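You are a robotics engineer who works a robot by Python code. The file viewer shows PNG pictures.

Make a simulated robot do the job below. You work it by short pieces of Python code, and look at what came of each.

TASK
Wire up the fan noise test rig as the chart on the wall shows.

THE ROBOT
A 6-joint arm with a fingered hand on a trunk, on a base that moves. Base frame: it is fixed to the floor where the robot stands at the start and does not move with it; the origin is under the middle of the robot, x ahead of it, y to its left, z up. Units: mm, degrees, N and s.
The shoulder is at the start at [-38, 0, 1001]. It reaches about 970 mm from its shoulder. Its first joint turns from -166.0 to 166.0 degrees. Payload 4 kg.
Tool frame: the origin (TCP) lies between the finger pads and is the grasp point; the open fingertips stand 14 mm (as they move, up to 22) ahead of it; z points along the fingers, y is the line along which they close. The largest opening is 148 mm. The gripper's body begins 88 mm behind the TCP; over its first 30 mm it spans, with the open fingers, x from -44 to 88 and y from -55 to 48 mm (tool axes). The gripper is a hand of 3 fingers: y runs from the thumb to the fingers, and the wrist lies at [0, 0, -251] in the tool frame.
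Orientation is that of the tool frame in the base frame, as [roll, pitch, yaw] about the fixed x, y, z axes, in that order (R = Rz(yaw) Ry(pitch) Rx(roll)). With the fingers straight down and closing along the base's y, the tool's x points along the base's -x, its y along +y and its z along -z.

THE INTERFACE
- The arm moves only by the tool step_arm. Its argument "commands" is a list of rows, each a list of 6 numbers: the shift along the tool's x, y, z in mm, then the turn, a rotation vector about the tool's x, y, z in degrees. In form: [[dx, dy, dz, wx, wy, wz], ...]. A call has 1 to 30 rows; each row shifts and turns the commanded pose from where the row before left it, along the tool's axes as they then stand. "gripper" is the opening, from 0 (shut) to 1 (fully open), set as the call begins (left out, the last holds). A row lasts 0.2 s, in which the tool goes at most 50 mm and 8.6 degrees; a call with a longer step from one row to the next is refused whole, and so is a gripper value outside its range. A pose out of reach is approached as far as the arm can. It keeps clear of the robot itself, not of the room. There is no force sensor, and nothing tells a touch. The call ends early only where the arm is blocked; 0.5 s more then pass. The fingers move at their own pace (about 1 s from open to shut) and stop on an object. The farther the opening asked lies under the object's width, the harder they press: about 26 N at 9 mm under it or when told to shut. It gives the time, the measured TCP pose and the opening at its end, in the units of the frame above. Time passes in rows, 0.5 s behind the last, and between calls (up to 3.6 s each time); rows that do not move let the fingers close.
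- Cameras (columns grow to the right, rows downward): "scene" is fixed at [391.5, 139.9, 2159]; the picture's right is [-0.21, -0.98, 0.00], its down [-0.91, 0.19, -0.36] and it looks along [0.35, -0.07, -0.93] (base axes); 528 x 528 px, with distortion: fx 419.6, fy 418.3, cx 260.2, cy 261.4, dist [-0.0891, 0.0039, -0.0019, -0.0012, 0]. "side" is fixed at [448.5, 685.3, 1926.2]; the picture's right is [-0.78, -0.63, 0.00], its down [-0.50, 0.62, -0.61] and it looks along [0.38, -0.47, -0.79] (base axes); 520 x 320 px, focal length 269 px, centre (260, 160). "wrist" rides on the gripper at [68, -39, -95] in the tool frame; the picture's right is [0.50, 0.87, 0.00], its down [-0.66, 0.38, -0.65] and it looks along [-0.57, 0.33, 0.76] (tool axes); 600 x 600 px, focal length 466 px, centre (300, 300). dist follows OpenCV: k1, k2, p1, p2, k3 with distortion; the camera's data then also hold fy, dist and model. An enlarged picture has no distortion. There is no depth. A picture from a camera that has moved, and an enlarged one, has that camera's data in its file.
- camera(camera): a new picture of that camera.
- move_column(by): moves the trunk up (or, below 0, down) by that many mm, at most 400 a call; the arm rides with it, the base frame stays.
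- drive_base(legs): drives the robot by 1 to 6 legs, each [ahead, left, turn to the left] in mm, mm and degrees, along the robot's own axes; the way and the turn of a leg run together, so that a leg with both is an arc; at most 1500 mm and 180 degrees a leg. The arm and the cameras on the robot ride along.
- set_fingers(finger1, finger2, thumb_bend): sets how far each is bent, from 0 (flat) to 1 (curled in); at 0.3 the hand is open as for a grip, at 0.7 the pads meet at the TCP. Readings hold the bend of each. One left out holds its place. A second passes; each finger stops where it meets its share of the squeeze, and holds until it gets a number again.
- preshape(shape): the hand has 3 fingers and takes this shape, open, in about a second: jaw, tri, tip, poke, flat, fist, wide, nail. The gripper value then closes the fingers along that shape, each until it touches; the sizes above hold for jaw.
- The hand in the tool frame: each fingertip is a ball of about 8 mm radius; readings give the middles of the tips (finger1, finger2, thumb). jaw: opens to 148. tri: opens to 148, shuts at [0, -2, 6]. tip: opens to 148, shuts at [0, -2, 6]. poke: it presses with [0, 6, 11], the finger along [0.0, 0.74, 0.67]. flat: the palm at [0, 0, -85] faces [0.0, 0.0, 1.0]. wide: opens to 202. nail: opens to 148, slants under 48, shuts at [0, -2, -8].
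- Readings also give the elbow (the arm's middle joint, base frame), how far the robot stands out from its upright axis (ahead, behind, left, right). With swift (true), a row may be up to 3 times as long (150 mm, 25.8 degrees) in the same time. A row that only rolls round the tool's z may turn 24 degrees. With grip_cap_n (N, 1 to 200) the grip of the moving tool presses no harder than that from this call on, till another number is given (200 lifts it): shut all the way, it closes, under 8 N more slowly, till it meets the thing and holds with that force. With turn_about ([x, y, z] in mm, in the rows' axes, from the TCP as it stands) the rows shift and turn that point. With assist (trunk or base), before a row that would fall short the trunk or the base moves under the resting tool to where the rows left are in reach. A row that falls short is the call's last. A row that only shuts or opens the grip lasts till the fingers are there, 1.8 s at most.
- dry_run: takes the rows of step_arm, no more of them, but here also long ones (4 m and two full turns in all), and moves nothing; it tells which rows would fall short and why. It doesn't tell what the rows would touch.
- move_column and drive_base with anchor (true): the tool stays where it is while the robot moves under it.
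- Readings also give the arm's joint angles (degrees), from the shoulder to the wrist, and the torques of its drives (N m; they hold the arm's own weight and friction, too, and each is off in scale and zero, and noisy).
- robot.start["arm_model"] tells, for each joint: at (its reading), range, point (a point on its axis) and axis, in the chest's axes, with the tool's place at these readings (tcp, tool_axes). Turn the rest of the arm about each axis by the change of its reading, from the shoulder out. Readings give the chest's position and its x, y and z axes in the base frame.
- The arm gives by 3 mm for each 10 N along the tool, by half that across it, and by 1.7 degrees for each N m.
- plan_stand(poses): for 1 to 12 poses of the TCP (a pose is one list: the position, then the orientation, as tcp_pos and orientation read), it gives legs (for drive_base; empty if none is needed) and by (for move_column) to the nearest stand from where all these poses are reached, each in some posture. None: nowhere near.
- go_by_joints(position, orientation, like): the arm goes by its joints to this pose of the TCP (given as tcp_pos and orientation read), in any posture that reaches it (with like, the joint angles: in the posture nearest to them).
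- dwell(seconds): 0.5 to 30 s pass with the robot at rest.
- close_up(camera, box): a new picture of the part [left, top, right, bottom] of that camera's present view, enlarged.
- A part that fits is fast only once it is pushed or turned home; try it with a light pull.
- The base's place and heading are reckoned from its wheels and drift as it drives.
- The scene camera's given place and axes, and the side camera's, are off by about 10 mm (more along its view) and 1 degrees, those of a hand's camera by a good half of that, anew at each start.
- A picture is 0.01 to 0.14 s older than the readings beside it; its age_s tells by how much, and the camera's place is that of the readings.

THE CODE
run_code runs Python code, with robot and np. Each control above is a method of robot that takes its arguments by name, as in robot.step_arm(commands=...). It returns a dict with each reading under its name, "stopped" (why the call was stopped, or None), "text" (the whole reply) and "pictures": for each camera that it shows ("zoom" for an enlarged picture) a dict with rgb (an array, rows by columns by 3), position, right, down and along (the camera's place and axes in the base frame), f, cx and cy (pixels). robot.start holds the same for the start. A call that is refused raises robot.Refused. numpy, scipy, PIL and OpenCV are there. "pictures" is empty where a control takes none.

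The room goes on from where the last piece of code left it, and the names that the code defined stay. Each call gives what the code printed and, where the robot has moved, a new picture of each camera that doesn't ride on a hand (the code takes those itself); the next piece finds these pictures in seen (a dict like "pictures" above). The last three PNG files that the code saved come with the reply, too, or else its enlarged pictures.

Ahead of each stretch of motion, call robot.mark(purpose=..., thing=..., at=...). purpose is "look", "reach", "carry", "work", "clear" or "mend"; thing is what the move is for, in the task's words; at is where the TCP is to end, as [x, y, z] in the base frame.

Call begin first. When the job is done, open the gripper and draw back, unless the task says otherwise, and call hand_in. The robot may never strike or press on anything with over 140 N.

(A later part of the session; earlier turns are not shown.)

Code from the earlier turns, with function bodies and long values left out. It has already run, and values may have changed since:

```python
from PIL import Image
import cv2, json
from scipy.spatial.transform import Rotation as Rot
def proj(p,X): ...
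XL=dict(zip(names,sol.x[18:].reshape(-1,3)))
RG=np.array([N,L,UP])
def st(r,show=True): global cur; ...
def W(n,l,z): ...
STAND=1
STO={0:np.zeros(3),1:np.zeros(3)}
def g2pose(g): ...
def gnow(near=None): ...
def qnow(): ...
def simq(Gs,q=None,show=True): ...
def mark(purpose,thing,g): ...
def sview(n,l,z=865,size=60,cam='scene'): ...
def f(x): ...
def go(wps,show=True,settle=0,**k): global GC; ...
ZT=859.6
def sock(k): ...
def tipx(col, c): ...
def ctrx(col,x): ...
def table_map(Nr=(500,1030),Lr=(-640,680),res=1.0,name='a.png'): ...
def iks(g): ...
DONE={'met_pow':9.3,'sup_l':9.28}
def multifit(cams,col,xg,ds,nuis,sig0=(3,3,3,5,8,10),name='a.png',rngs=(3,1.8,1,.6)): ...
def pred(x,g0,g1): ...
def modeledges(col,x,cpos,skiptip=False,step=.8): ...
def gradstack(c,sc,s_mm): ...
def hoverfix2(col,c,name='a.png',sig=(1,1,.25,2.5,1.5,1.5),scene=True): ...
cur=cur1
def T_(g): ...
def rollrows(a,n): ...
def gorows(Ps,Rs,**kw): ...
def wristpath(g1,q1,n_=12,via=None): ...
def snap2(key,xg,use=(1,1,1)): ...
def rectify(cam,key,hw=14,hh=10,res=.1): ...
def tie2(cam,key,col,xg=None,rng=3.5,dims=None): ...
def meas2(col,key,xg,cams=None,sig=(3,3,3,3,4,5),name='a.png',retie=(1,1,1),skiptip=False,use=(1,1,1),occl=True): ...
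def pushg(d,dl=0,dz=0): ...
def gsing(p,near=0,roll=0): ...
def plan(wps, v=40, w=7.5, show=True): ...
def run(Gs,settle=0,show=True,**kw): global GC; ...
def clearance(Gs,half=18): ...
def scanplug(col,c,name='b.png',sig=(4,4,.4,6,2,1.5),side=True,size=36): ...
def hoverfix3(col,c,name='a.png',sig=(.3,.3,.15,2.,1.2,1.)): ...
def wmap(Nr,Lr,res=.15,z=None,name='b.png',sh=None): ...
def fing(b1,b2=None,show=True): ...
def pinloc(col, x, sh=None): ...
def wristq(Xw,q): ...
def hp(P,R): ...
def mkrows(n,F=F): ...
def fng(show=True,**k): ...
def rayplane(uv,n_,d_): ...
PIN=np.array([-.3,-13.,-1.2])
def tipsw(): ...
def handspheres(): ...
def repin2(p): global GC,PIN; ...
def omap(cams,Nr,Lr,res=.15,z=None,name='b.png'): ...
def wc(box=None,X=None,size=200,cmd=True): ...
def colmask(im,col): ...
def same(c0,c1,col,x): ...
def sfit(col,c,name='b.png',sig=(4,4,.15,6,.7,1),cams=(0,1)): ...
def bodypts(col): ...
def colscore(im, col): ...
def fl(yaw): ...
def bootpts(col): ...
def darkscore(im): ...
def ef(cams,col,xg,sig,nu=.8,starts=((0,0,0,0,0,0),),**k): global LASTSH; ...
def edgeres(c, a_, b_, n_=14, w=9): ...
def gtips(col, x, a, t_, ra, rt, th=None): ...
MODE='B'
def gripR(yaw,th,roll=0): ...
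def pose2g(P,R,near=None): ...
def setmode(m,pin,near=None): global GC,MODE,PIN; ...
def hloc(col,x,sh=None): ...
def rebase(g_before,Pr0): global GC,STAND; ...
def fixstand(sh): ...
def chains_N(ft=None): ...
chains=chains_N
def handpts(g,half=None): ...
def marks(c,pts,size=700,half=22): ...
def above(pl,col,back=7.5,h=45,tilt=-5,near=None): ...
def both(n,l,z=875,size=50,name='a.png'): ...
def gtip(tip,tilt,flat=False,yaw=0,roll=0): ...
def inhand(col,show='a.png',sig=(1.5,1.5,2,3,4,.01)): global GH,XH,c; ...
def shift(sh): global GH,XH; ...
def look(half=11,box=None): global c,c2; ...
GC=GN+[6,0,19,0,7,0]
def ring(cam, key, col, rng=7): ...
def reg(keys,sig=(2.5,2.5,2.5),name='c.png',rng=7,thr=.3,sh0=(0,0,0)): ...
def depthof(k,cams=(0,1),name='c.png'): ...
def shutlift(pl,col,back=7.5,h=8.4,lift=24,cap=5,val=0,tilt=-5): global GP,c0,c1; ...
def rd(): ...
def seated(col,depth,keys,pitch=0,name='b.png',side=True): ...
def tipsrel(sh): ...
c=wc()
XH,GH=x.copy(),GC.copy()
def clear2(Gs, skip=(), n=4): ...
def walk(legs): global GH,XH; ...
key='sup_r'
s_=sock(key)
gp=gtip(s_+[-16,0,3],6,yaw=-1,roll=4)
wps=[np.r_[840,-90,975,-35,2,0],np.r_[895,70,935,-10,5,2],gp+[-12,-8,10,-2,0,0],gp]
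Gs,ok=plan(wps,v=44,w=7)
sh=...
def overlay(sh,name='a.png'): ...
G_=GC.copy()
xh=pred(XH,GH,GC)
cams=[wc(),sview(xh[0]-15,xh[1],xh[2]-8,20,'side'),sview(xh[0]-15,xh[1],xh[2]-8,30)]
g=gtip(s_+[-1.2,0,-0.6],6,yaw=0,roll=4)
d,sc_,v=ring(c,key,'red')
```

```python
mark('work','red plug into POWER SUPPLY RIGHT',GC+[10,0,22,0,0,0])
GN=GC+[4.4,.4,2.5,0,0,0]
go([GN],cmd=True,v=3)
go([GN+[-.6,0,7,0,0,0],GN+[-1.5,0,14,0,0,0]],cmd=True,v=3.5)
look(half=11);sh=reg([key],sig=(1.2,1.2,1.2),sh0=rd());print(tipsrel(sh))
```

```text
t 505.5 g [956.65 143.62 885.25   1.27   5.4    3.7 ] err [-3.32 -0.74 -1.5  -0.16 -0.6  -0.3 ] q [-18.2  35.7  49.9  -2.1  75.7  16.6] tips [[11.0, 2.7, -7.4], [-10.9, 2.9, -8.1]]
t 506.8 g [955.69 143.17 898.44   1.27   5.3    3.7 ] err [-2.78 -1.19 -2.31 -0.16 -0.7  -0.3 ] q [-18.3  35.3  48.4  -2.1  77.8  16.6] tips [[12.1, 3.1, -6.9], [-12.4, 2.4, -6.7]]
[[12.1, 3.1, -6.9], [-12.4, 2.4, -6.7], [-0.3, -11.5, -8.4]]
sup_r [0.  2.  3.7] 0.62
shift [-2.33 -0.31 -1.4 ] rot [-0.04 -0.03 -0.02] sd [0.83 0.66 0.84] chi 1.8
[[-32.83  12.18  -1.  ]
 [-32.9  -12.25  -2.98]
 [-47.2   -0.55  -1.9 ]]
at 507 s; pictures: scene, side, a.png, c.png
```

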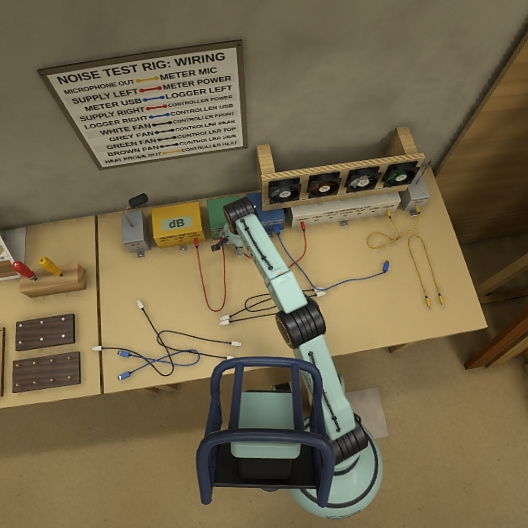

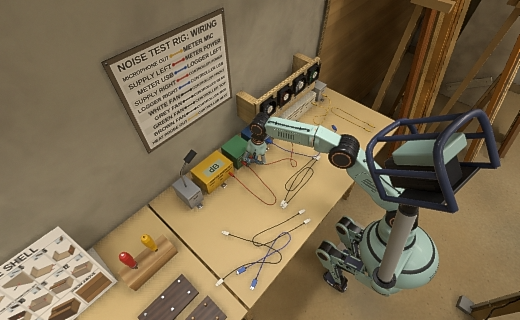

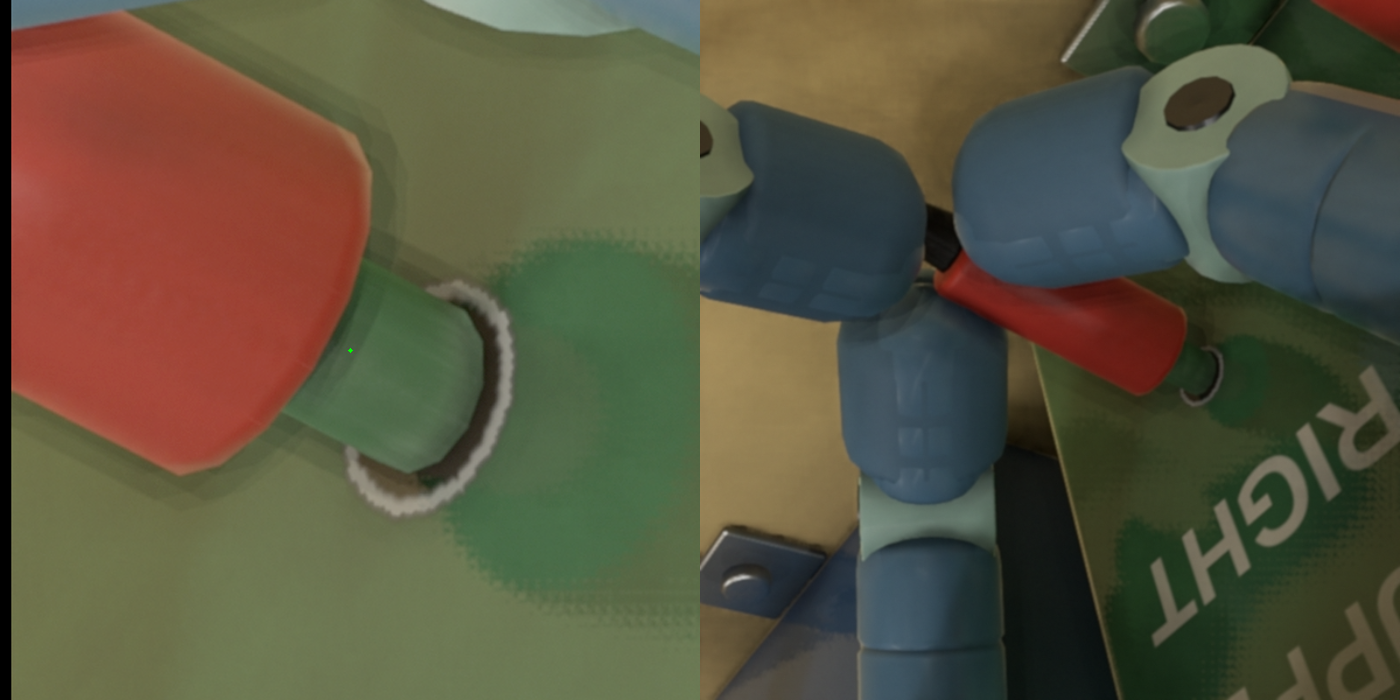

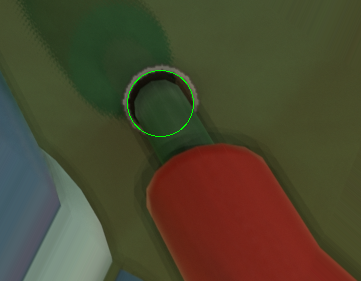

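```python
go([GN+[-.5,0,18,0,0,0],GN+[2.5,0,20.3,0,1,0]],cmd=True,v=3)
look(half=11);sh=reg([key],sig=(1.2,1.2,1.2),sh0=rd(),thr=.2);print(tipsrel(sh),clear2([GC+np.r_[sh,0,0,0]]))
```

```text
t 507.8 g [957.03 143.62 905.94   1.27   6.2    3.8 ] err [-5.44 -0.73 -1.11 -0.16 -0.8  -0.2 ] q [-18.4  35.1  47.7  -2.3  77.7  16.6] tips [[12.2, 1.6, -7.0], [-13.5, 2.9, -7.2]]
[[12.2, 1.6, -7.0], [-13.5, 2.9, -7.2], [0.3, -13.9, -7.8]]
sup_r [0.  2.5 4.8] 0.64
shift [-4.41  0.66 -0.07] rot [-0.03 -0.05  0.  ] sd [0.81 0.66 0.87] chi 1.9
[[-32.38  13.22   6.48]
 [-30.47 -12.4    5.05]
 [-47.56   1.05   4.56]] [(0.5, 'device', 'f2pip'), (3.4, 'device', 'f1pip'), (9.9, 'sup_l', 'f1dip'), (35.4, 'table', 'thtip')]
at 508 s; pictures: scene, side, a.png, c.png
```

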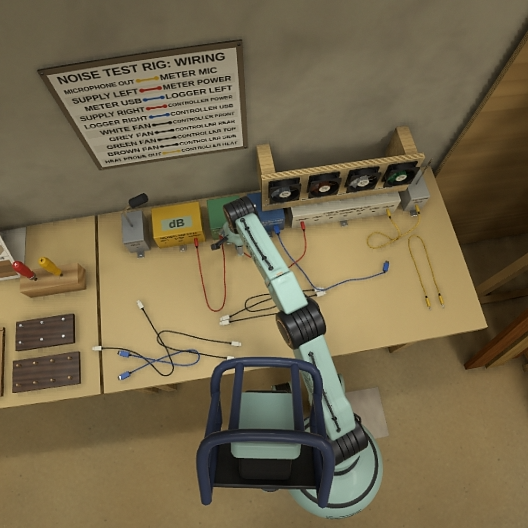

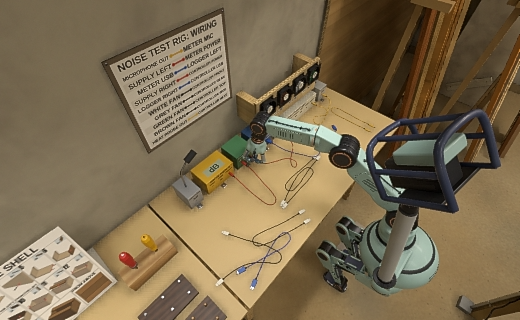

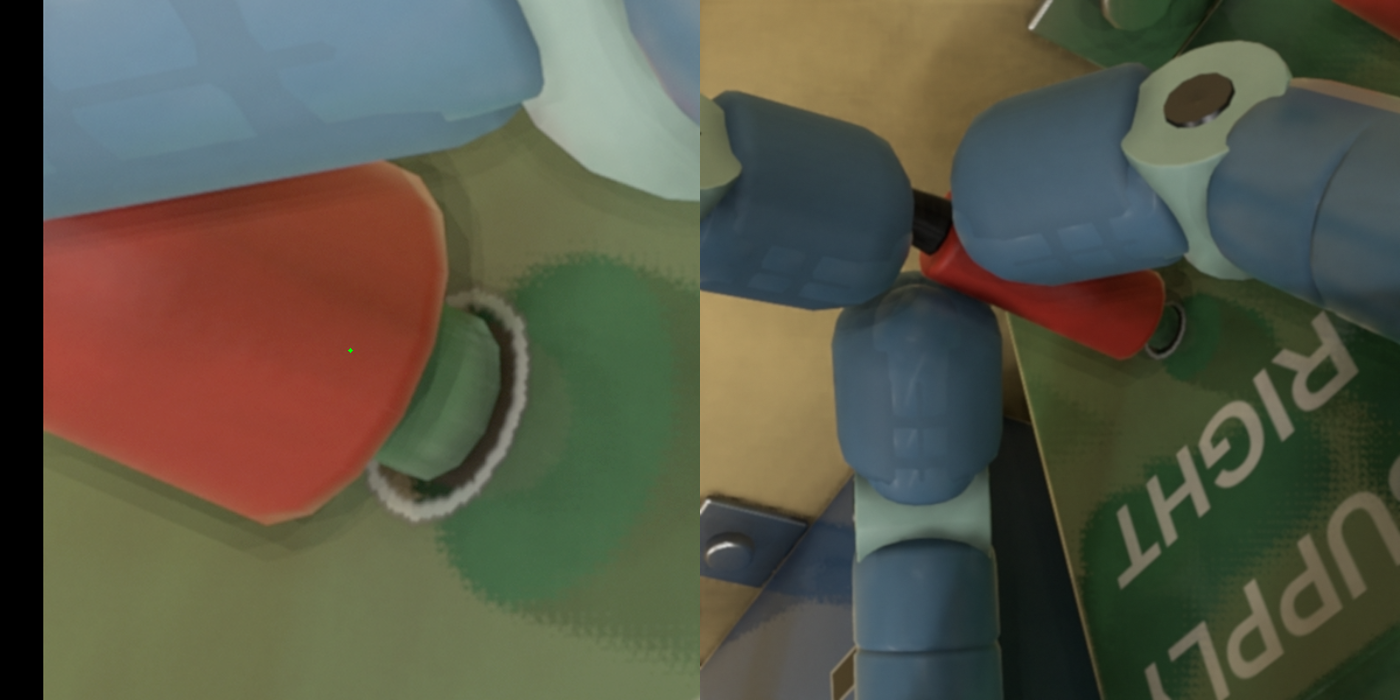

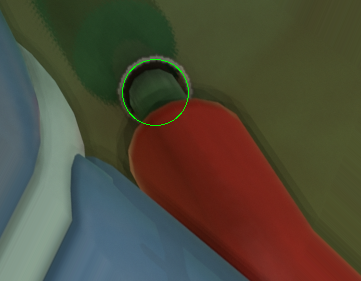

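```python
go([GC+[-.5,-.5,4,0,10,0]],cmd=True,v=3,w=4);print(cur['fingertips'],tipsrel(rd()))
go([GC+[2.5,0,-1.5,0,1,0]],cmd=True,v=1.3,gripper=0,grip_cap_n=22);print(cur['fingertips'],tipsrel(rd()))
look(half=11)
```

```text
t 508.9 g [958.46 141.85 909.67   1.27  16.4    4.  ] err [-3.5  -2.01 -1.39 -0.16 -0.6   0.  ] q [-19.5  26.1  65.   -6.2  59.6  19.6] tips [[7.4, 1.5, -10.7], [-6.5, 3.2, -10.2]]
[[7.4, 1.5, -10.7], [-6.5, 3.2, -10.2], [-0.3, -14.7, -6.8]] [[-32.54   7.07  11.16]
 [-30.43  -6.75  10.21]
 [-46.71  -0.38   2.18]]
t 510.2 g [956.61 144.01 909.24   1.37  17.2    3.7 ] err [-7.85  0.15 -0.32 -0.06 -0.8  -0.3 ] q [-19.7  25.7  66.2  -7.   58.2  20.2] tips [[5.9, -0.7, -11.6], [-5.3, -1.2, -10.5]]
[[5.9, -0.7, -11.6], [-5.3, -1.2, -10.5], [-0.3, -14.0, -7.0]] [[-36.74   7.67  10.69]
 [-36.6   -3.42   8.71]
 [-47.83   1.8    1.8 ]]
[[5.9, -0.7, -11.6], [-5.3, -1.2, -10.5], [-0.3, -14.0, -7.0]]
at 510 s; pictures: scene, side, a.png
```

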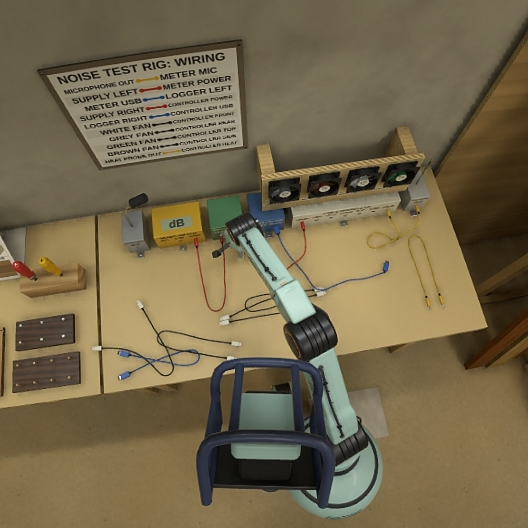

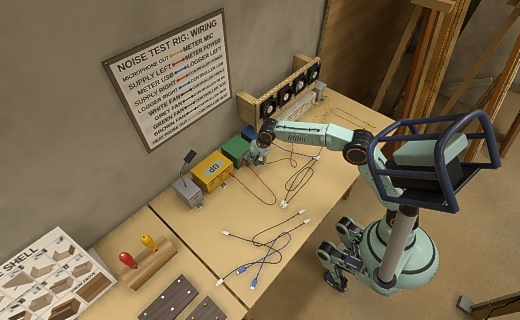

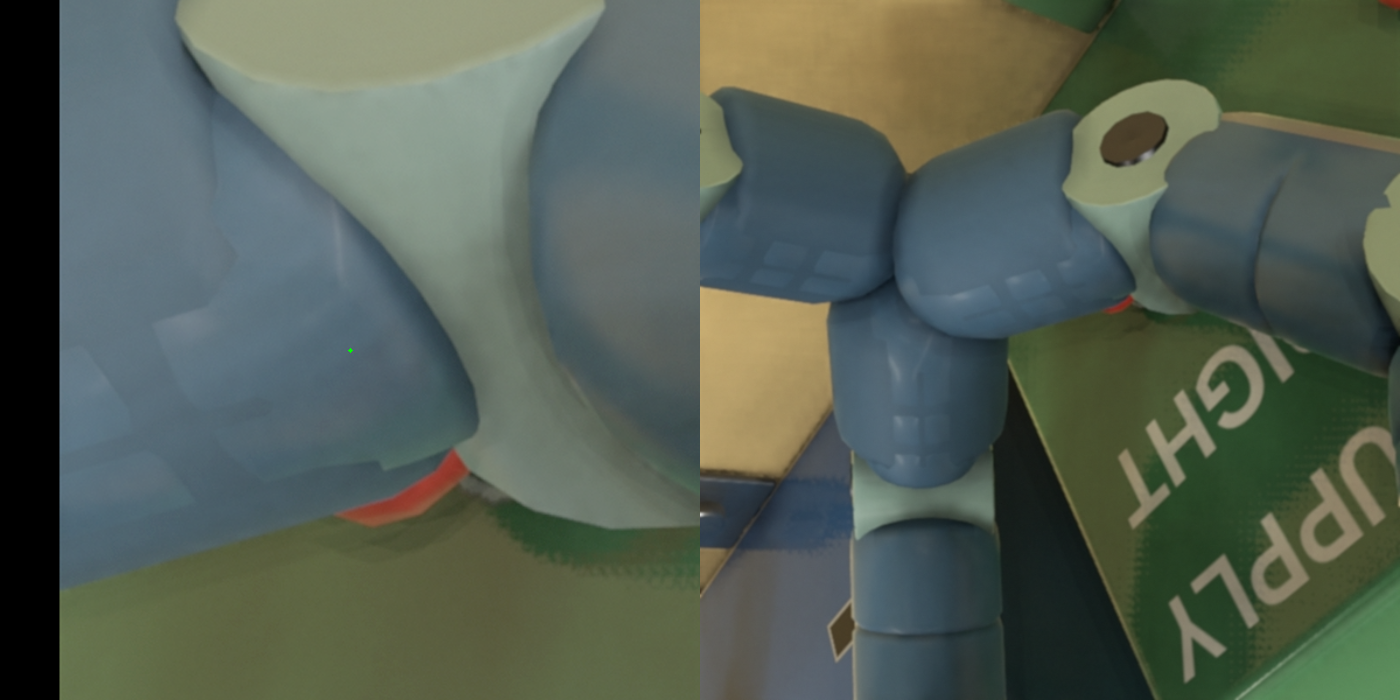

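```python
go([GC+[0,-1.3,3.8,0,0,0]],cmd=True,v=2);print(cur['fingertips'],tipsrel(rd()))
look(half=11)
```

```text
t 511.1 g [960.18 141.9  913.96   1.37  17.5    3.7 ] err [-4.29 -0.66  0.61 -0.06 -0.5  -0.3 ] q [-19.6  25.8  65.5  -6.9  58.6  19.9] tips [[5.5, -0.4, -10.8], [-5.9, -0.9, -10.4]]
[[5.5, -0.4, -10.8], [-5.9, -0.9, -10.4], [0.7, -11.7, -8.4]] [[-32.63   5.22  14.72]
 [-32.7   -6.12  13.4 ]
 [-42.53   0.59   8.63]]
[[5.5, -0.4, -10.8], [-5.9, -0.9, -10.4], [0.7, -11.7, -8.4]]
at 511 s; pictures: scene, side, a.png
```

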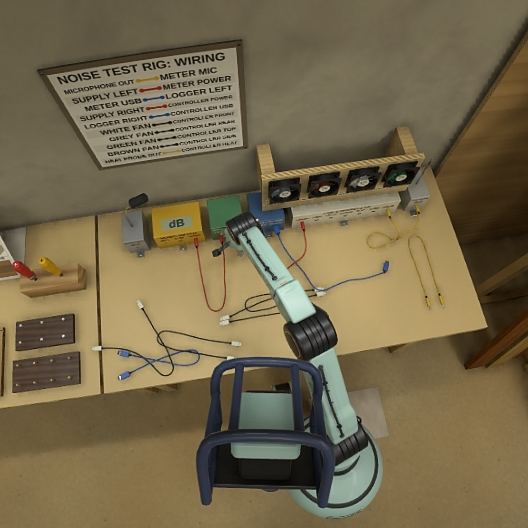

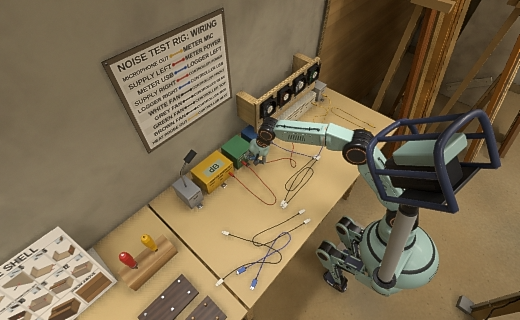

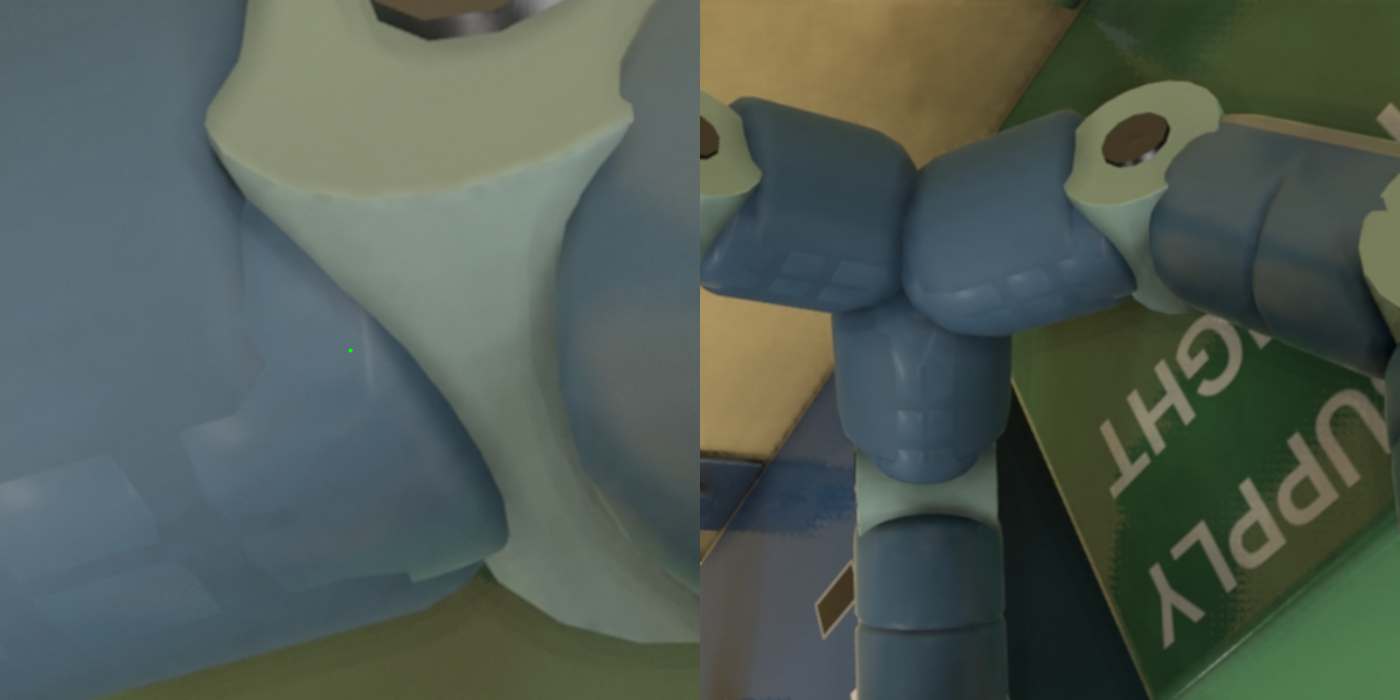

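```python
go([GC+[2.8,0,-.7,0,0,0]],cmd=True,v=2.8);print(cur['fingertips'],tipsrel(rd()))
g=GC+[-55,-25,28,0,-12,-4]
mark('clear','red plug at POWER SUPPLY RIGHT',g)
go([GC+[-12,0,7,0,0,0],g],cmd=True,v=18,gripper=0.22,grip_cap_n=6)
DONE['sup_r']=depthof('sup_r',cams=(1,),name='b.png')
table_map((640,1000),(-480,200),name='a.png',res=.55)
```

```text
t 511.7 g [960.67 142.41 914.36   1.37  17.4    3.8 ] err [-6.6  -0.15  1.7  -0.06 -0.6  -0.2 ] q [-19.5  26.1  64.9  -6.8  59.   19.8] tips [[6.4, -1.2, -11.2], [-4.8, -1.1, -10.4]]
[[6.4, -1.2, -11.2], [-4.8, -1.1, -10.4], [0.7, -11.7, -8.4]] [[-33.05   6.59  15.31]
 [-32.43  -4.52  13.8 ]
 [-42.04   1.1    9.02]]
t 513.3 g [910.64 115.49 941.22   1.47   5.8    0.1 ] err [-1.62 -2.07  0.56  0.04 -0.2   0.1 ] q [-19.   24.2  61.5  -6.   76.3  17.6] tips [[20.9, 11.7, -8.7], [-20.4, 11.2, -8.0]]
sup_r depth 9.4 of 9.1 off [-0.15 -0.26] [ 0.37 -0.75 -0.  ]
at 513 s; pictures: scene, side, b.png, a.png
```

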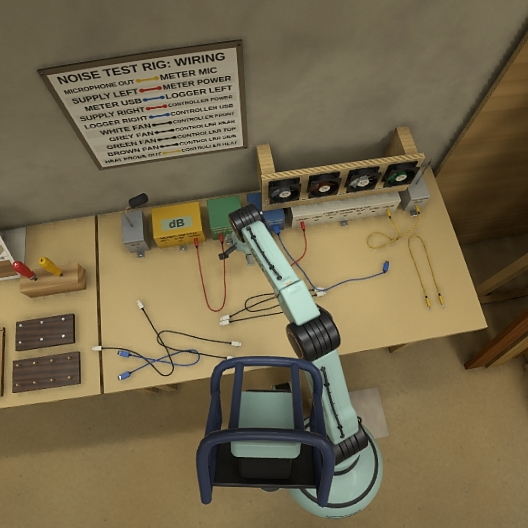

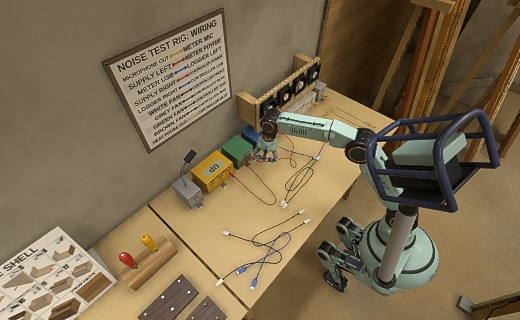

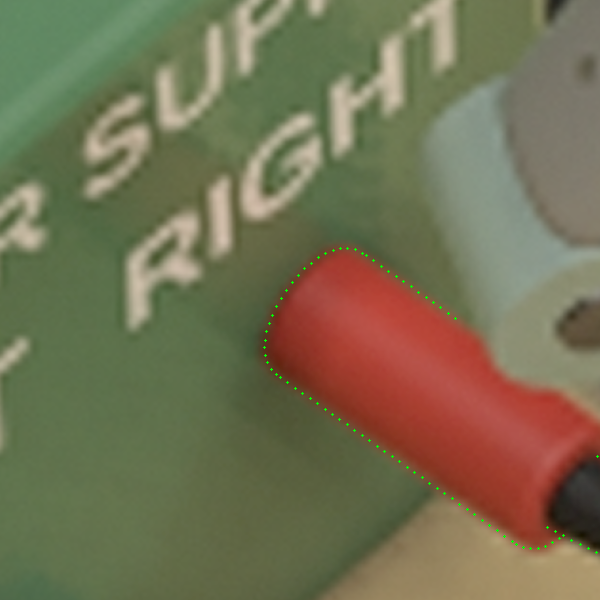

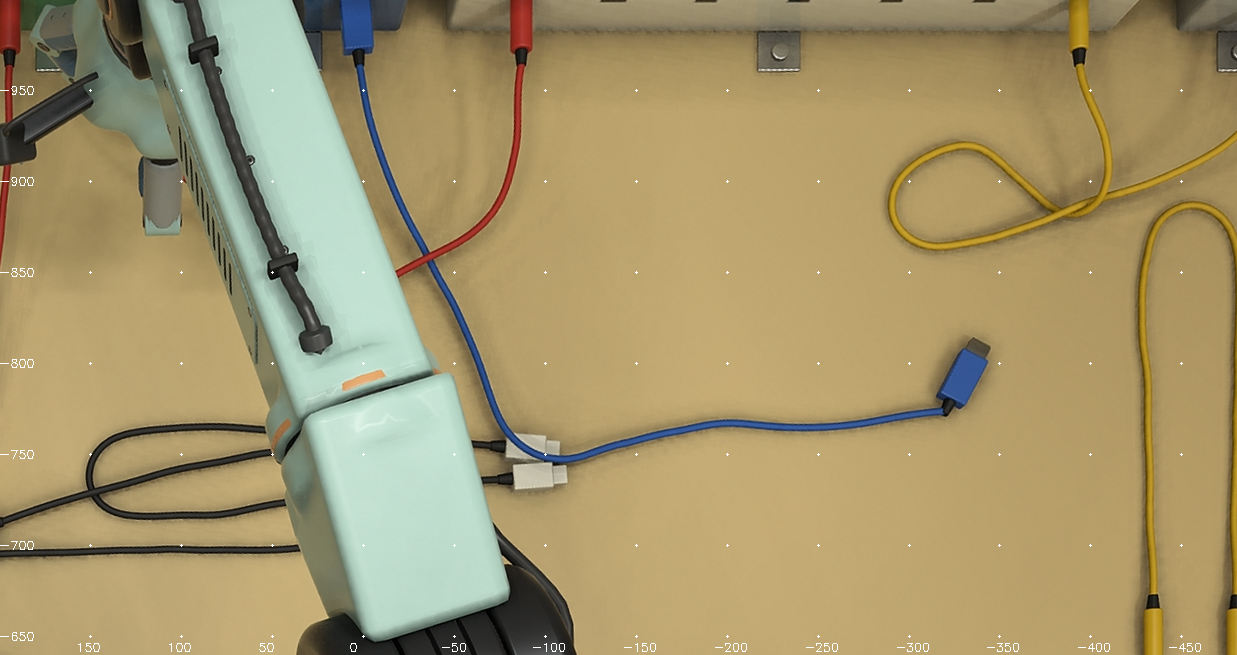

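```python
FT=None
def chains_F(ft=None):
    ft=np.array(cur['fingertips'] if FT is None else FT,float) if ft is None else np.array(ft,float);o=chains_N(ft)[:2]
    return o+[(np.array([0,8,-50.]),np.array([0,2,-32.]),np.array([0,-31,-39.]),np.array([0,-38,-92.]))]
sv=(MODE,PIN.copy(),chains);chains=chains_F;PIN=np.array([0,7.5,6.])
for MODE in ('F','T'):
  for nm,ft,d in (('open',[[19,11,6],[-19,11,6],[0,0,0]],17),('pinch',[[14.5,8.4,6],[-14.5,8.4,6],[0,0,0]],16),('push',[[9.5,5.5,6],[-9.5,5.5,6],[0,0,0]],24)):
    FT=ft
    for k in ('f_white','c_rear'):
        print(MODE,nm,k,[(t,clear2([np.r_[sock(k)+[-d,0,3],0,t,0]],n=1)[0]) for t in ((35,45,55,65) if k[0]=='f' else (20,25,30))])
MODE='F'
for t in (30,40,50,60):
    print(t,'pick',iks([787,-326,ZT+8,-30,t,0]),'usb',iks(np.r_[sock('c_usb')+[-25,0,3],0,t,0]),'fan',iks(np.r_[sock('f_white')+[-20,0,3],0,t,0]))
FT=[[19,11,6],[-19,11,6],[0,0,0]]
for t in (45,55,60,65,70): print(t,clear2([np.r_[760,-100,ZT+8,0,t,0]],n=5))
FT=None;MODE,PIN,chains=sv
```

```text
F open f_white [(35, (-9.4, 'fans', 'f1dippip')), (45, (-3.6, 'fans', 'f1dippip')), (55, (3.2, 'fans', 'f1dippip')), (65, (6.2, 'panel', 'f1tip'))]
F open c_rear [(20, (4.1, 'device', 'f1dippip')), (25, (4.5, 'device', 'f1tip')), (30, (4.7, 'device', 'f1tip'))]
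F pinch f_white [(35, (-8.1, 'fans', 'f1dippip')), (45, (-2.5, 'fans', 'f1dippip')), (55, (4.2, 'fans', 'f1dippip')), (65, (6.3, 'panel', 'f1tip'))]
F pinch c_rear [(20, (4.9, 'device', 'f1pip')), (25, (5.9, 'device', 'f1tip')), (30, (5.9, 'device', 'f1tip'))]
F push f_white [(35, (0.6, 'fans', 'f1dippip')), (45, (7.1, 'fans', 'f1dippip')), (55, (13.5, 'fans', 'f1dippip')), (65, (15.6, 'panel', 'f1tip'))]
F push c_rear [(20, (14.9, 'device', 'f1pip')), (25, (16.5, 'device', 'f1tip')), (30, (16.4, 'device', 'f1tip'))]
T open f_white [(35, (-24.2, 'fans', 'thpip')), (45, (-13.9, 'fans', 'thpip')), (55, (-3.7, 'fans', 'thpip')), (65, (6.1, 'fans', 'thpip'))]
T open c_rear [(20, (-3.7, 'device', 'thdippip')), (25, (-0.3, 'device', 'thpip')), (30, (2.4, 'device', 'thpip'))]
T pinch f_white [(35, (-25.2, 'fans', 'thpip')), (45, (-14.9, 'fans', 'thpip')), (55, (-4.7, 'fans', 'thpip')), (65, (5.1, 'fans', 'thpip'))]
T pinch c_rear [(20, (-4.6, 'device', 'thdippip')), (25, (-0.4, 'device', 'thpip')), (30, (1.9, 'device', 'thpip'))]
T push f_white [(35, (-17.2, 'fans', 'thpip')), (45, (-6.9, 'fans', 'thpip')), (55, (3.3, 'fans', 'thpip')), (65, (13.1, 'fans', 'thpip'))]
T push c_rear [(20, (-1.4, 'device', 'thpip')), (25, (2.5, 'device', 'thpip')), (30, (6.9, 'device', 'thpip'))]
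30 pick [[32, 2, 115, 18, 23, -15], [32, 2, 115, -162, -23, 165]] usb [[9, 13, 89, 11, 35, -16]] fan [[22, 23, 59, 18, 59, -26], [22, 23, 59, -162, -58, 154]]
40 pick [[32, 0, 123, 51, 8, -47], [32, 0, 123, -129, -8, 133]] usb [[9, 10, 100, 24, 19, -28], [9, 10, 100, -156, -19, 152]] fan [[23, 17, 73, 28, 42, -36], [23, 17, 73, -152, -42, 144]]
50 pick [[31, 0, 131, -23, -13, 27], [31, 0, 131, 157, 13, -153]] usb [[10, 8, 108, 85, 9, -90], [10, 8, 108, -95, -9, 90]] fan [[24, 13, 85, 48, 30, -56], [24, 13, 85, -132, -30, 124]]
60 pick [[30, 2, 137, -7, -31, 11]] usb [[10, 9, 115, 148, 20, -153], [10, 9, 115, -32, -20, 27]] fan [[25, 12, 94, 84, 25, -91], [25, 12, 94, -96, -25, 89]]
45 [(2.0, 'table', 'f1tip'), (2.0, 'table', 'f2tip'), (2.1, 'table', 'thpip'), (30.1, 'table', 'cam'), (31.9, 'table', 'body')]
55 [(-8.2, 'table', 'thpip'), (2.6, 'table', 'f1tip'), (2.6, 'table', 'f2tip'), (10.0, 'table', 'cam'), (12.3, 'table', 'body')]
60 [(-13.3, 'table', 'thpip'), (-0.4, 'table', 'cam'), (2.3, 'table', 'body'), (2.8, 'table', 'f1tip'), (2.8, 'table', 'f2tip')]
65 [(-18.4, 'table', 'thpip'), (-10.8, 'table', 'cam'), (-7.6, 'table', 'body'), (3.0, 'table', 'f1tip'), (3.0, 'table', 'f2tip')]
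70 [(-23.3, 'table', 'thpip'), (-21.2, 'table', 'cam'), (-17.5, 'table', 'body'), (3.2, 'table', 'f1tip'), (3.2, 'table', 'f2tip')]
at 513 s; pictures: none, as the robot has not moved
```

```python
print(cur['trunk travel left (down, up)'])
pl=sfit('blue',(793,-330,-28),'b.png');THING='blue plug to CONTROLLER USB'
mark('reach','blue plug for CONTROLLER USB',np.r_[pl[:2],ZT+8,pl[2],30,0])
setmode('F',(0,7.5,6));chains=chains_F
g=np.r_[860,-60,945,-10,18,0];Gs,ok=plan([g],v=45);print(clear2(Gs));run(Gs,grip_cap_n=200)
fng(a=.625,b=.625);fng(t=1.0)
```

```text
[-70.0, 246.0]
blue [ 792.   -328.91  -27.98] z 4.4 [-0.1  -1.06]
[913.73 117.59 926.73   1.43   6.     0.  ]
6 rows 1 0 every row is in reach []
[(48.4, 'sup_r', 'f1dip'), (55.2, 'device', 'f1dippip'), (55.5, 'device', 'f2dippip'), (63.4, 'log_r', 'f2dip')]
t 514.9 g [858.56 -62.2  944.76 -10.03  17.7   -0.3 ] err [-1.44 -2.2  -0.24 -0.03 -0.3  -0.3 ] q [-1.7  2.  94.5 -5.1 53.1 13.7] tips [[20.9, 11.7, -8.7], [-20.4, 11.2, -8.0]]
t 516.2 bend [0.66, 0.65, 0.54] [[15.4, 9.4, 3.4], [-16.6, 10.3, 3.7], [0.5, -24.2, -7.5]] w 23.0
t 517.5 bend [0.62, 0.62, 0.98] [[19.2, 10.9, 6.1], [-19.9, 10.7, 6.5], [-0.1, 23.9, -30.2]] w 27.2
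at 517 s; pictures: scene, side, b.png
```

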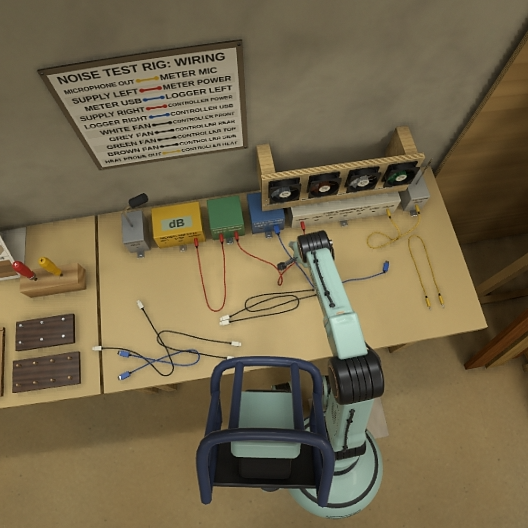

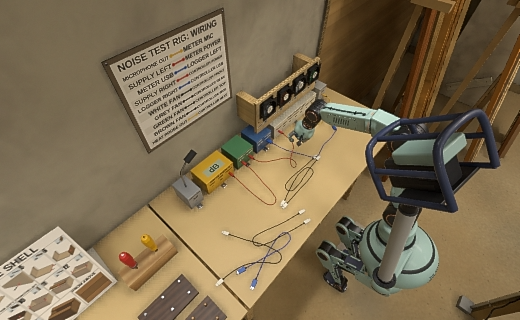

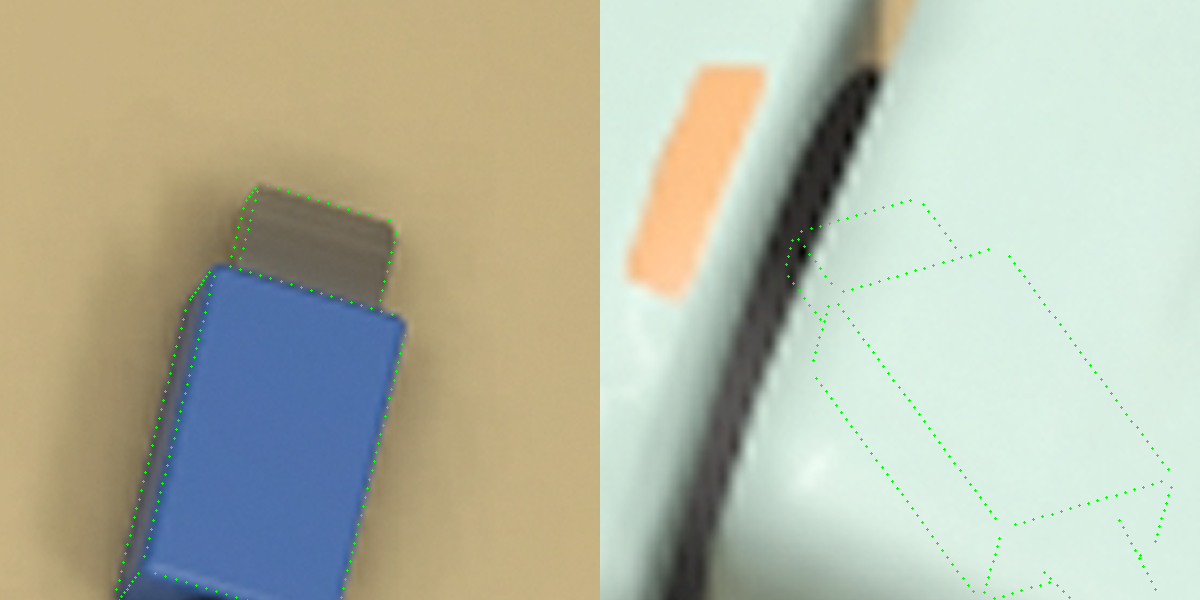

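```python
def chains_F(ft=None):
    ft=np.array(cur['fingertips'] if FT is None else FT,float) if ft is None else np.array(ft,float);o=chains_N(ft)[:2]
    return o+[(np.array([0,24,-30.]),np.array([0,2,-25.]),np.array([0,-29,-39.]),np.array([0,-38,-92.]))]
chains=chains_F;TL=32
ga=above(pl,'blue',back=9,h=20,tilt=TL)
Gs,ok=plan([np.r_[800,-270,925,-24,28,0],ga+[0,0,14,0,0,0],ga],v=42);simq(Gs);print(clear2(Gs))
if ok:
    run(Gs);HB=(170,150,430,410);c=wc();xg=tipx('blue',pl);x=ef([c],'blue',xg,(.8,.8,.15,1.5,.5,.7),nu=2.5,name='a.png');print(rd())
    Image.fromarray(wc(box=(0,0,600,600))['rgb']).save('b.png')
```

```text
9 rows 1 0 every row is in reach []
n 9 end q [ 33.   1. 115.  24.  22. -22.] min [  1.  -4.  97.  -4.  22. -22.] max [ 33.   1. 115.  24.  51.  12.] step [6. 2. 4. 6. 6. 7.] err 0.0
[(12.6, 'table', 'f2tip'), (13.1, 'table', 'f1tip'), (28.3, 'table', 'thpip'), (66.2, 'table', 'cam')]
t 519.8 g [ 785.63 -328.47  880.84  -28.03   31.7    -0.2 ] err [-2.05 -1.85  1.24 -0.05 -0.3  -0.2 ] q [ 33.3   1.1 114.9  22.8  22.6 -21.7] tips [[19.2, 10.9, 6.1], [-19.9, 10.7, 6.5]]
tip [ 812.04 -339.72  864.22] ypr [-27.73   0.28  -0.1 ] shift [-1.1   2.85  1.67] sc 249 
  f1 [ 9.54 21.43 18.94] th [  9.41 -17.67  18.43] pin [ 6.52  2.24 17.2 ]
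[-1.95  0.15  1.04]
at 520 s; pictures: scene, side, a.png, b.png
```

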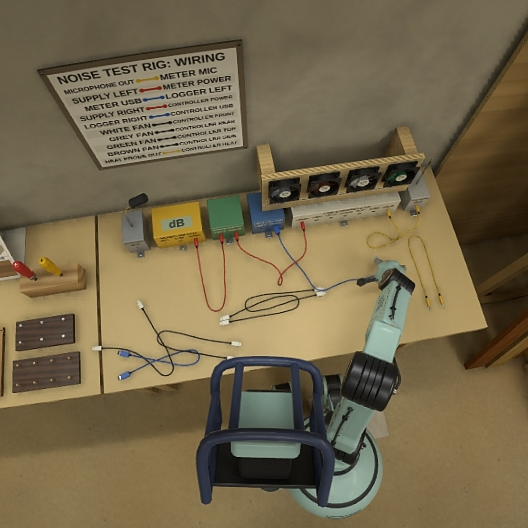

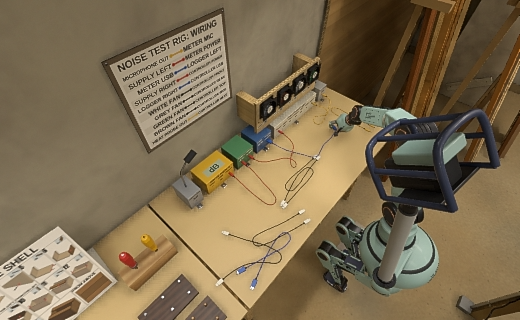

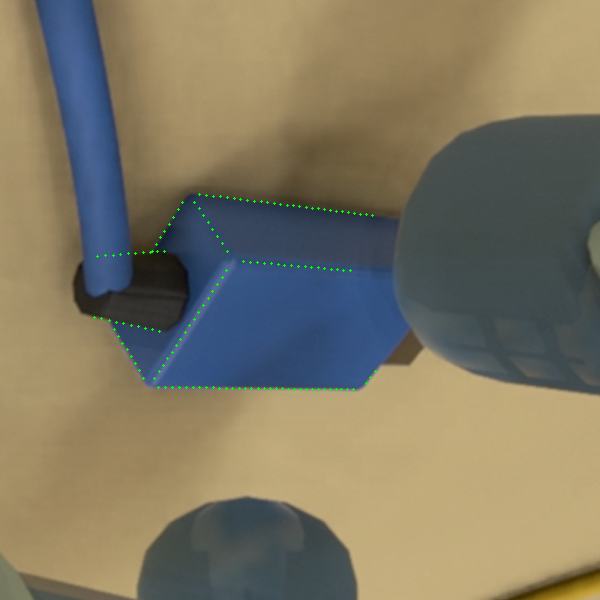

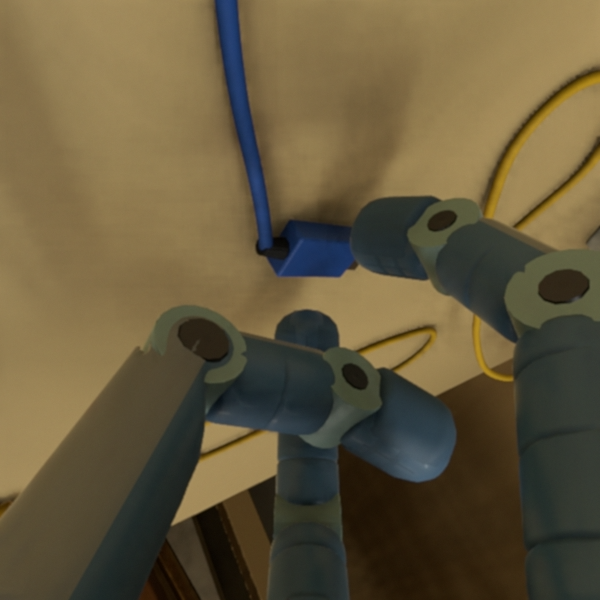

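```python
GC[:3]+=LASTSH;pl=ctrx('blue',x)
g=above(pl,'blue',back=9,h=8.3,tilt=TL);go([g+[0,0,6,0,0,0],g],cmd=True,v=7)
c=wc();x=ef([c],'blue',tipx('blue',pl),(.5,.5,.1,1,.3,.5),nu=1.5,name='a.png');print(rd())
```

```text
t 520.6 g [ 787.38 -331.06  868.64  -27.93   31.7    -0.2 ] err [-0.41 -4.09  0.74 -0.2  -0.3  -0.2 ] q [ 33.4   2.4 115.4  24.8  20.9 -23.9] tips [[18.9, 11.0, 6.4], [-19.9, 10.7, 6.5]]
tip [ 811.85 -340.    864.11] ypr [-28.47   0.02   0.07] shift [ 0.25 -0.02  0.66] sc 225 
  f1 [12.2  19.03  5.94] th [ 12.5  -19.77   5.74] pin [9.27 0.09 4.45]
[-0.31 -2.09  0.54]
at 521 s; pictures: scene, side, a.png
```

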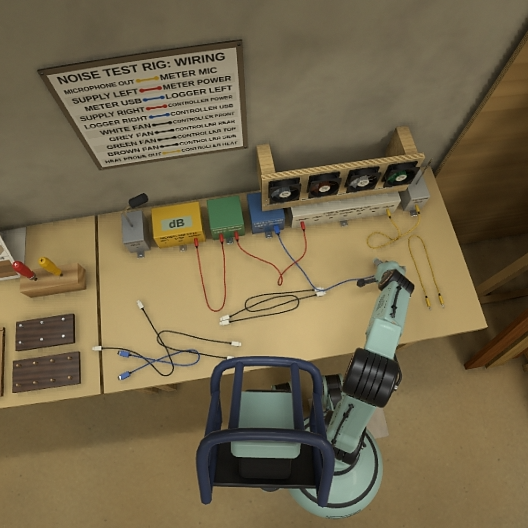

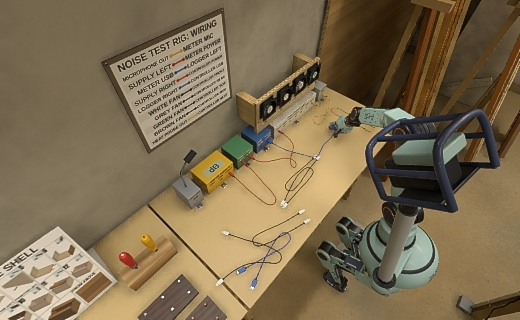

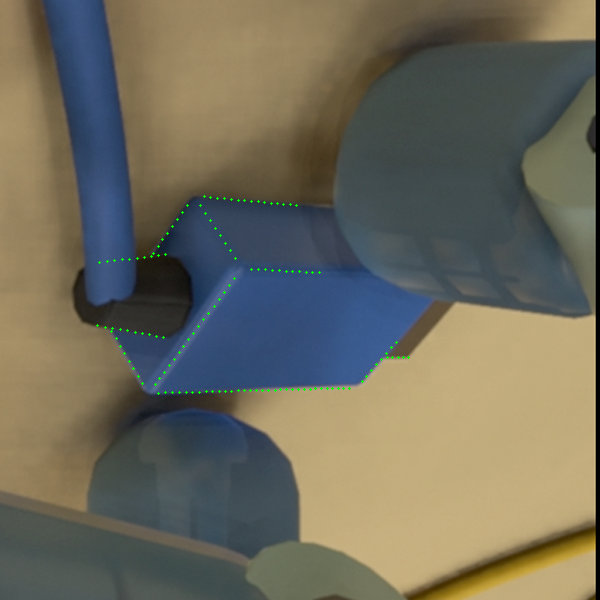

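```python
GC[:3]+=LASTSH;pl=ctrx('blue',x)
g=above(pl,'blue',back=9,h=7.4,tilt=TL);go([g],cmd=True,v=7)
fing(.668)
mark('carry',THING,np.r_[960,-129.5,903,0,TL,0])
go([g+[0,0,24,0,0,0]],cmd=True,v=8);c1=wc();print(cur['fingertips'])
x=ef([c1],'blue',tipx('blue',pl)+[0,0,24,0,0,0],(2,2,5,3,10,5),nu=.1,starts=((0,0,0,0,0,0),(0,0,-8,0,-15,0),(0,0,8,0,15,0)),name='a.png')
```

```text
t 521.3 g [ 786.82 -330.66  868.35  -28.43   31.8    -0.1 ] err [-0.95 -3.72  1.35  0.04 -0.2  -0.1 ] q [ 33.2   2.4 115.6  24.4  20.5 -23. ] tips [[18.6, 12.0, 6.0], [-19.6, 11.9, 5.7]]
t 522.2 bend [0.63, 0.64] [[16.9, 9.9, 9.8], [-15.8, 9.1, 7.5]]
t 523.7 g [ 787.53 -331.02  889.32  -28.43   31.6    -0.2 ] err [-0.23 -4.08 -1.68  0.04 -0.4  -0.2 ] q [ 33.7   0.7 113.7  21.3  24.1 -20. ] tips [[16.8, 6.0, 9.3], [-16.7, 7.6, 9.4]]
[[16.8, 6.0, 9.3], [-16.7, 7.6, 9.4], [-0.4, 27.5, -37.8]]
tip [ 812.03 -339.24  864.98] ypr [-29.81   0.46  -0.73] shift [-0.    0.    0.02] sc 213 
  f1 [ 9.49 15.12 22.85] th [ 11.69 -18.34  23.17] pin [ 9.44 -1.73 26.23]
at 524 s; pictures: scene, side, a.png
```

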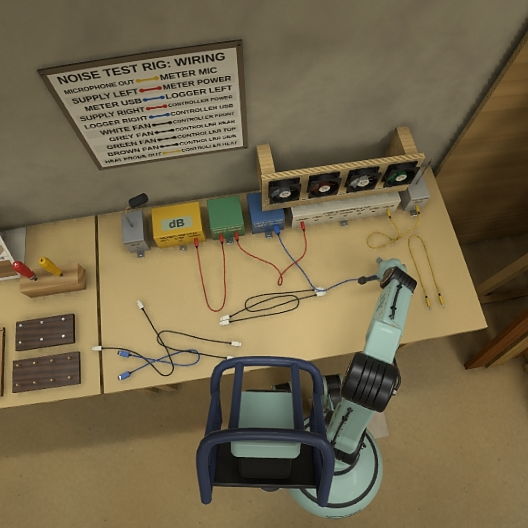

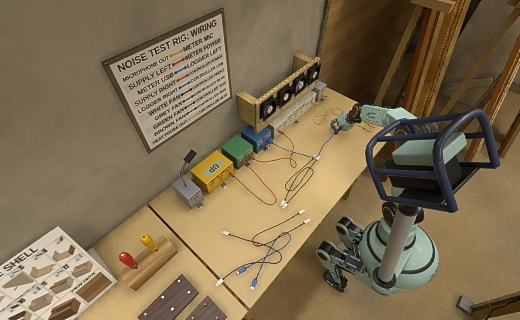

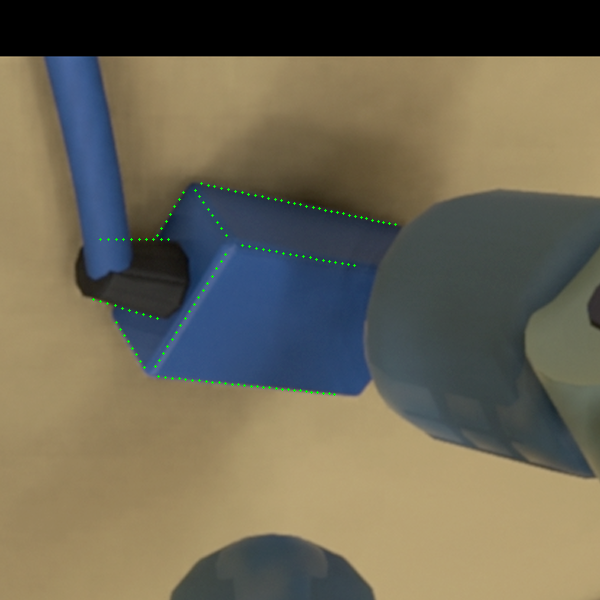

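```python
pl=ctrx('blue',x);pl[:2]=(pl[:2]+ctrx('blue',tipx('blue',pl))[:2])/2
def rolltool(deg,mode,near):
    global GC,MODE
    n_=int(np.ceil(abs(deg)/23.5));P,R=g2pose(GC);st(robot.step_arm(commands=[[0,0,0,0,0,deg/n_]]*n_),False);MODE=mode
    GC=pose2g(P,R@Rot.from_euler('z',deg,degrees=True).as_matrix(),near);print(cur['stopped'],GC,gnow(GC[3])-GC,qnow())
print(robot.dry_run(commands=[[0,0,0,0,0,22.5]]*8)['text'][:200])
mark('mend','blue plug, gripped anew',np.r_[pl[:2],ZT+8,pl[2],45,0])
rolltool(180,'T',-28);fing(.62)
TL=42;ga=above(pl,'blue',back=9,h=18,tilt=TL)
key='c_usb';s_=sock(key)
Gs,ok=plan([ga],v=20,w=5);simq(Gs);print(clear2(Gs))
for t in (38,42,46): print(t,iks(above(pl,'blue',back=9,h=8,tilt=t)),iks(np.r_[s_+[-28,0,3],0,t,0]),iks(np.r_[s_+[-14,0,3],0,t,0]))
```

```text
every row is in reach
fingertips at the last pose, as now bent (base frame): [[757.0, -382.0, 881.0], [774.0, -352.0, 880.0], [729.0, -344.0, 909.0]]
None [ 776.58 -320.88  883.05  -28.47   32.     -0.  ] [-0.41 -4.01 -1.19  0.04 -0.4  -0.3 ] [ 33.6   0.7 113.6  20.9  24.3 160.6]
t 526.7 bend [0.62, 0.62] [[19.9, 10.5, 6.6], [-19.3, 11.4, 6.0]]
3 rows 1 0 every row is in reach []
n 3 end q [ 32.  -1. 121.  48.   9. 135.] min [ 32.  -1. 117.  26.   9. 135.] max [ 33.  -0. 121.  48.  18. 157.] step [ 0.  0.  2. 15.  5. 15.] err 0.0
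[(6.0, 'table', 'f2tip'), (6.2, 'table', 'f1tip'), (25.2, 'table', 'thtip'), (62.4, 'table', 'body')]
38 [[32, 1, 119, -148, -13, -28], [32, 1, 119, 32, 13, 152]] [[9, 11, 95, -162, -24, -23], [9, 11, 95, 18, 24, 157]] [[9, 13, 92, -163, -25, -21], [9, 13, 92, 17, 25, 159]]
42 [[32, 0, 122, -123, -7, -53], [32, 0, 122, 57, 7, 127]] [[9, 10, 99, -154, -18, -31], [9, 10, 99, 26, 18, 149]] [[9, 11, 96, -156, -19, -28], [9, 11, 96, 24, 19, 152]]
46 [[32, 0, 125, -65, -6, -111], [32, 0, 125, 115, 6, 69]] [[10, 9, 103, -139, -13, -46], [10, 9, 103, 41, 13, 134]] [[9, 10, 100, -142, -14, -42], [9, 10, 100, 38, 14, 138]]
at 527 s; pictures: scene, side
```

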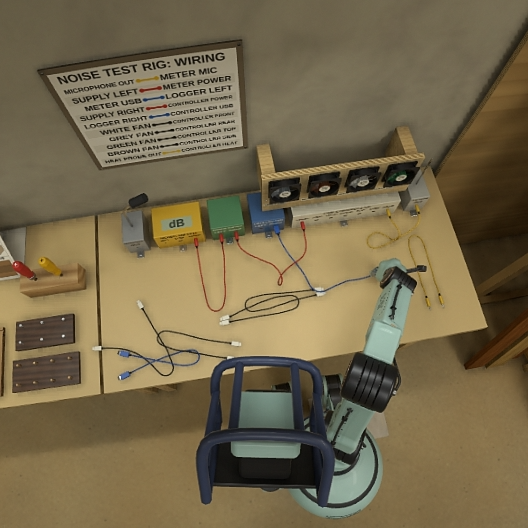

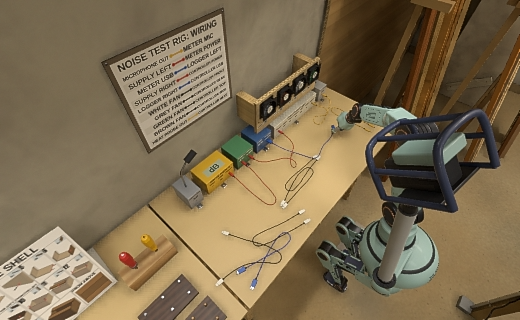

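```python
TL=38;ga=above(pl,'blue',back=9,h=17,tilt=TL)
go([ga],cmd=True,v=12,w=4)
HB=(170,150,430,410);c=wc();x=ef([c],'blue',tipx('blue',pl),(1,1,.1,1.5,.3,.5),nu=2,name='a.png');print(rd())
```

```text
t 527.6 g [ 787.83 -330.84  876.27  -29.93   37.5    -0.5 ] err [-0.43 -5.22 -0.33 -0.12 -0.5  -0.5 ] q [ 32.5   0.9 117.1  27.   14.6 156. ] tips [[19.9, 10.5, 6.6], [-19.3, 11.4, 6.0]]
tip [ 807.41 -346.39  863.84] ypr [-51.81  -0.48   0.59] shift [-4.78 -0.31 -1.07] sc 133 
  f1 [ 11.04 -25.26   9.41] th [-4.64 10.67  8.83] pin [ 5.42 -6.04 11.49]
[-0.33 -3.22 -0.53]
at 528 s; pictures: scene, side, a.png
```

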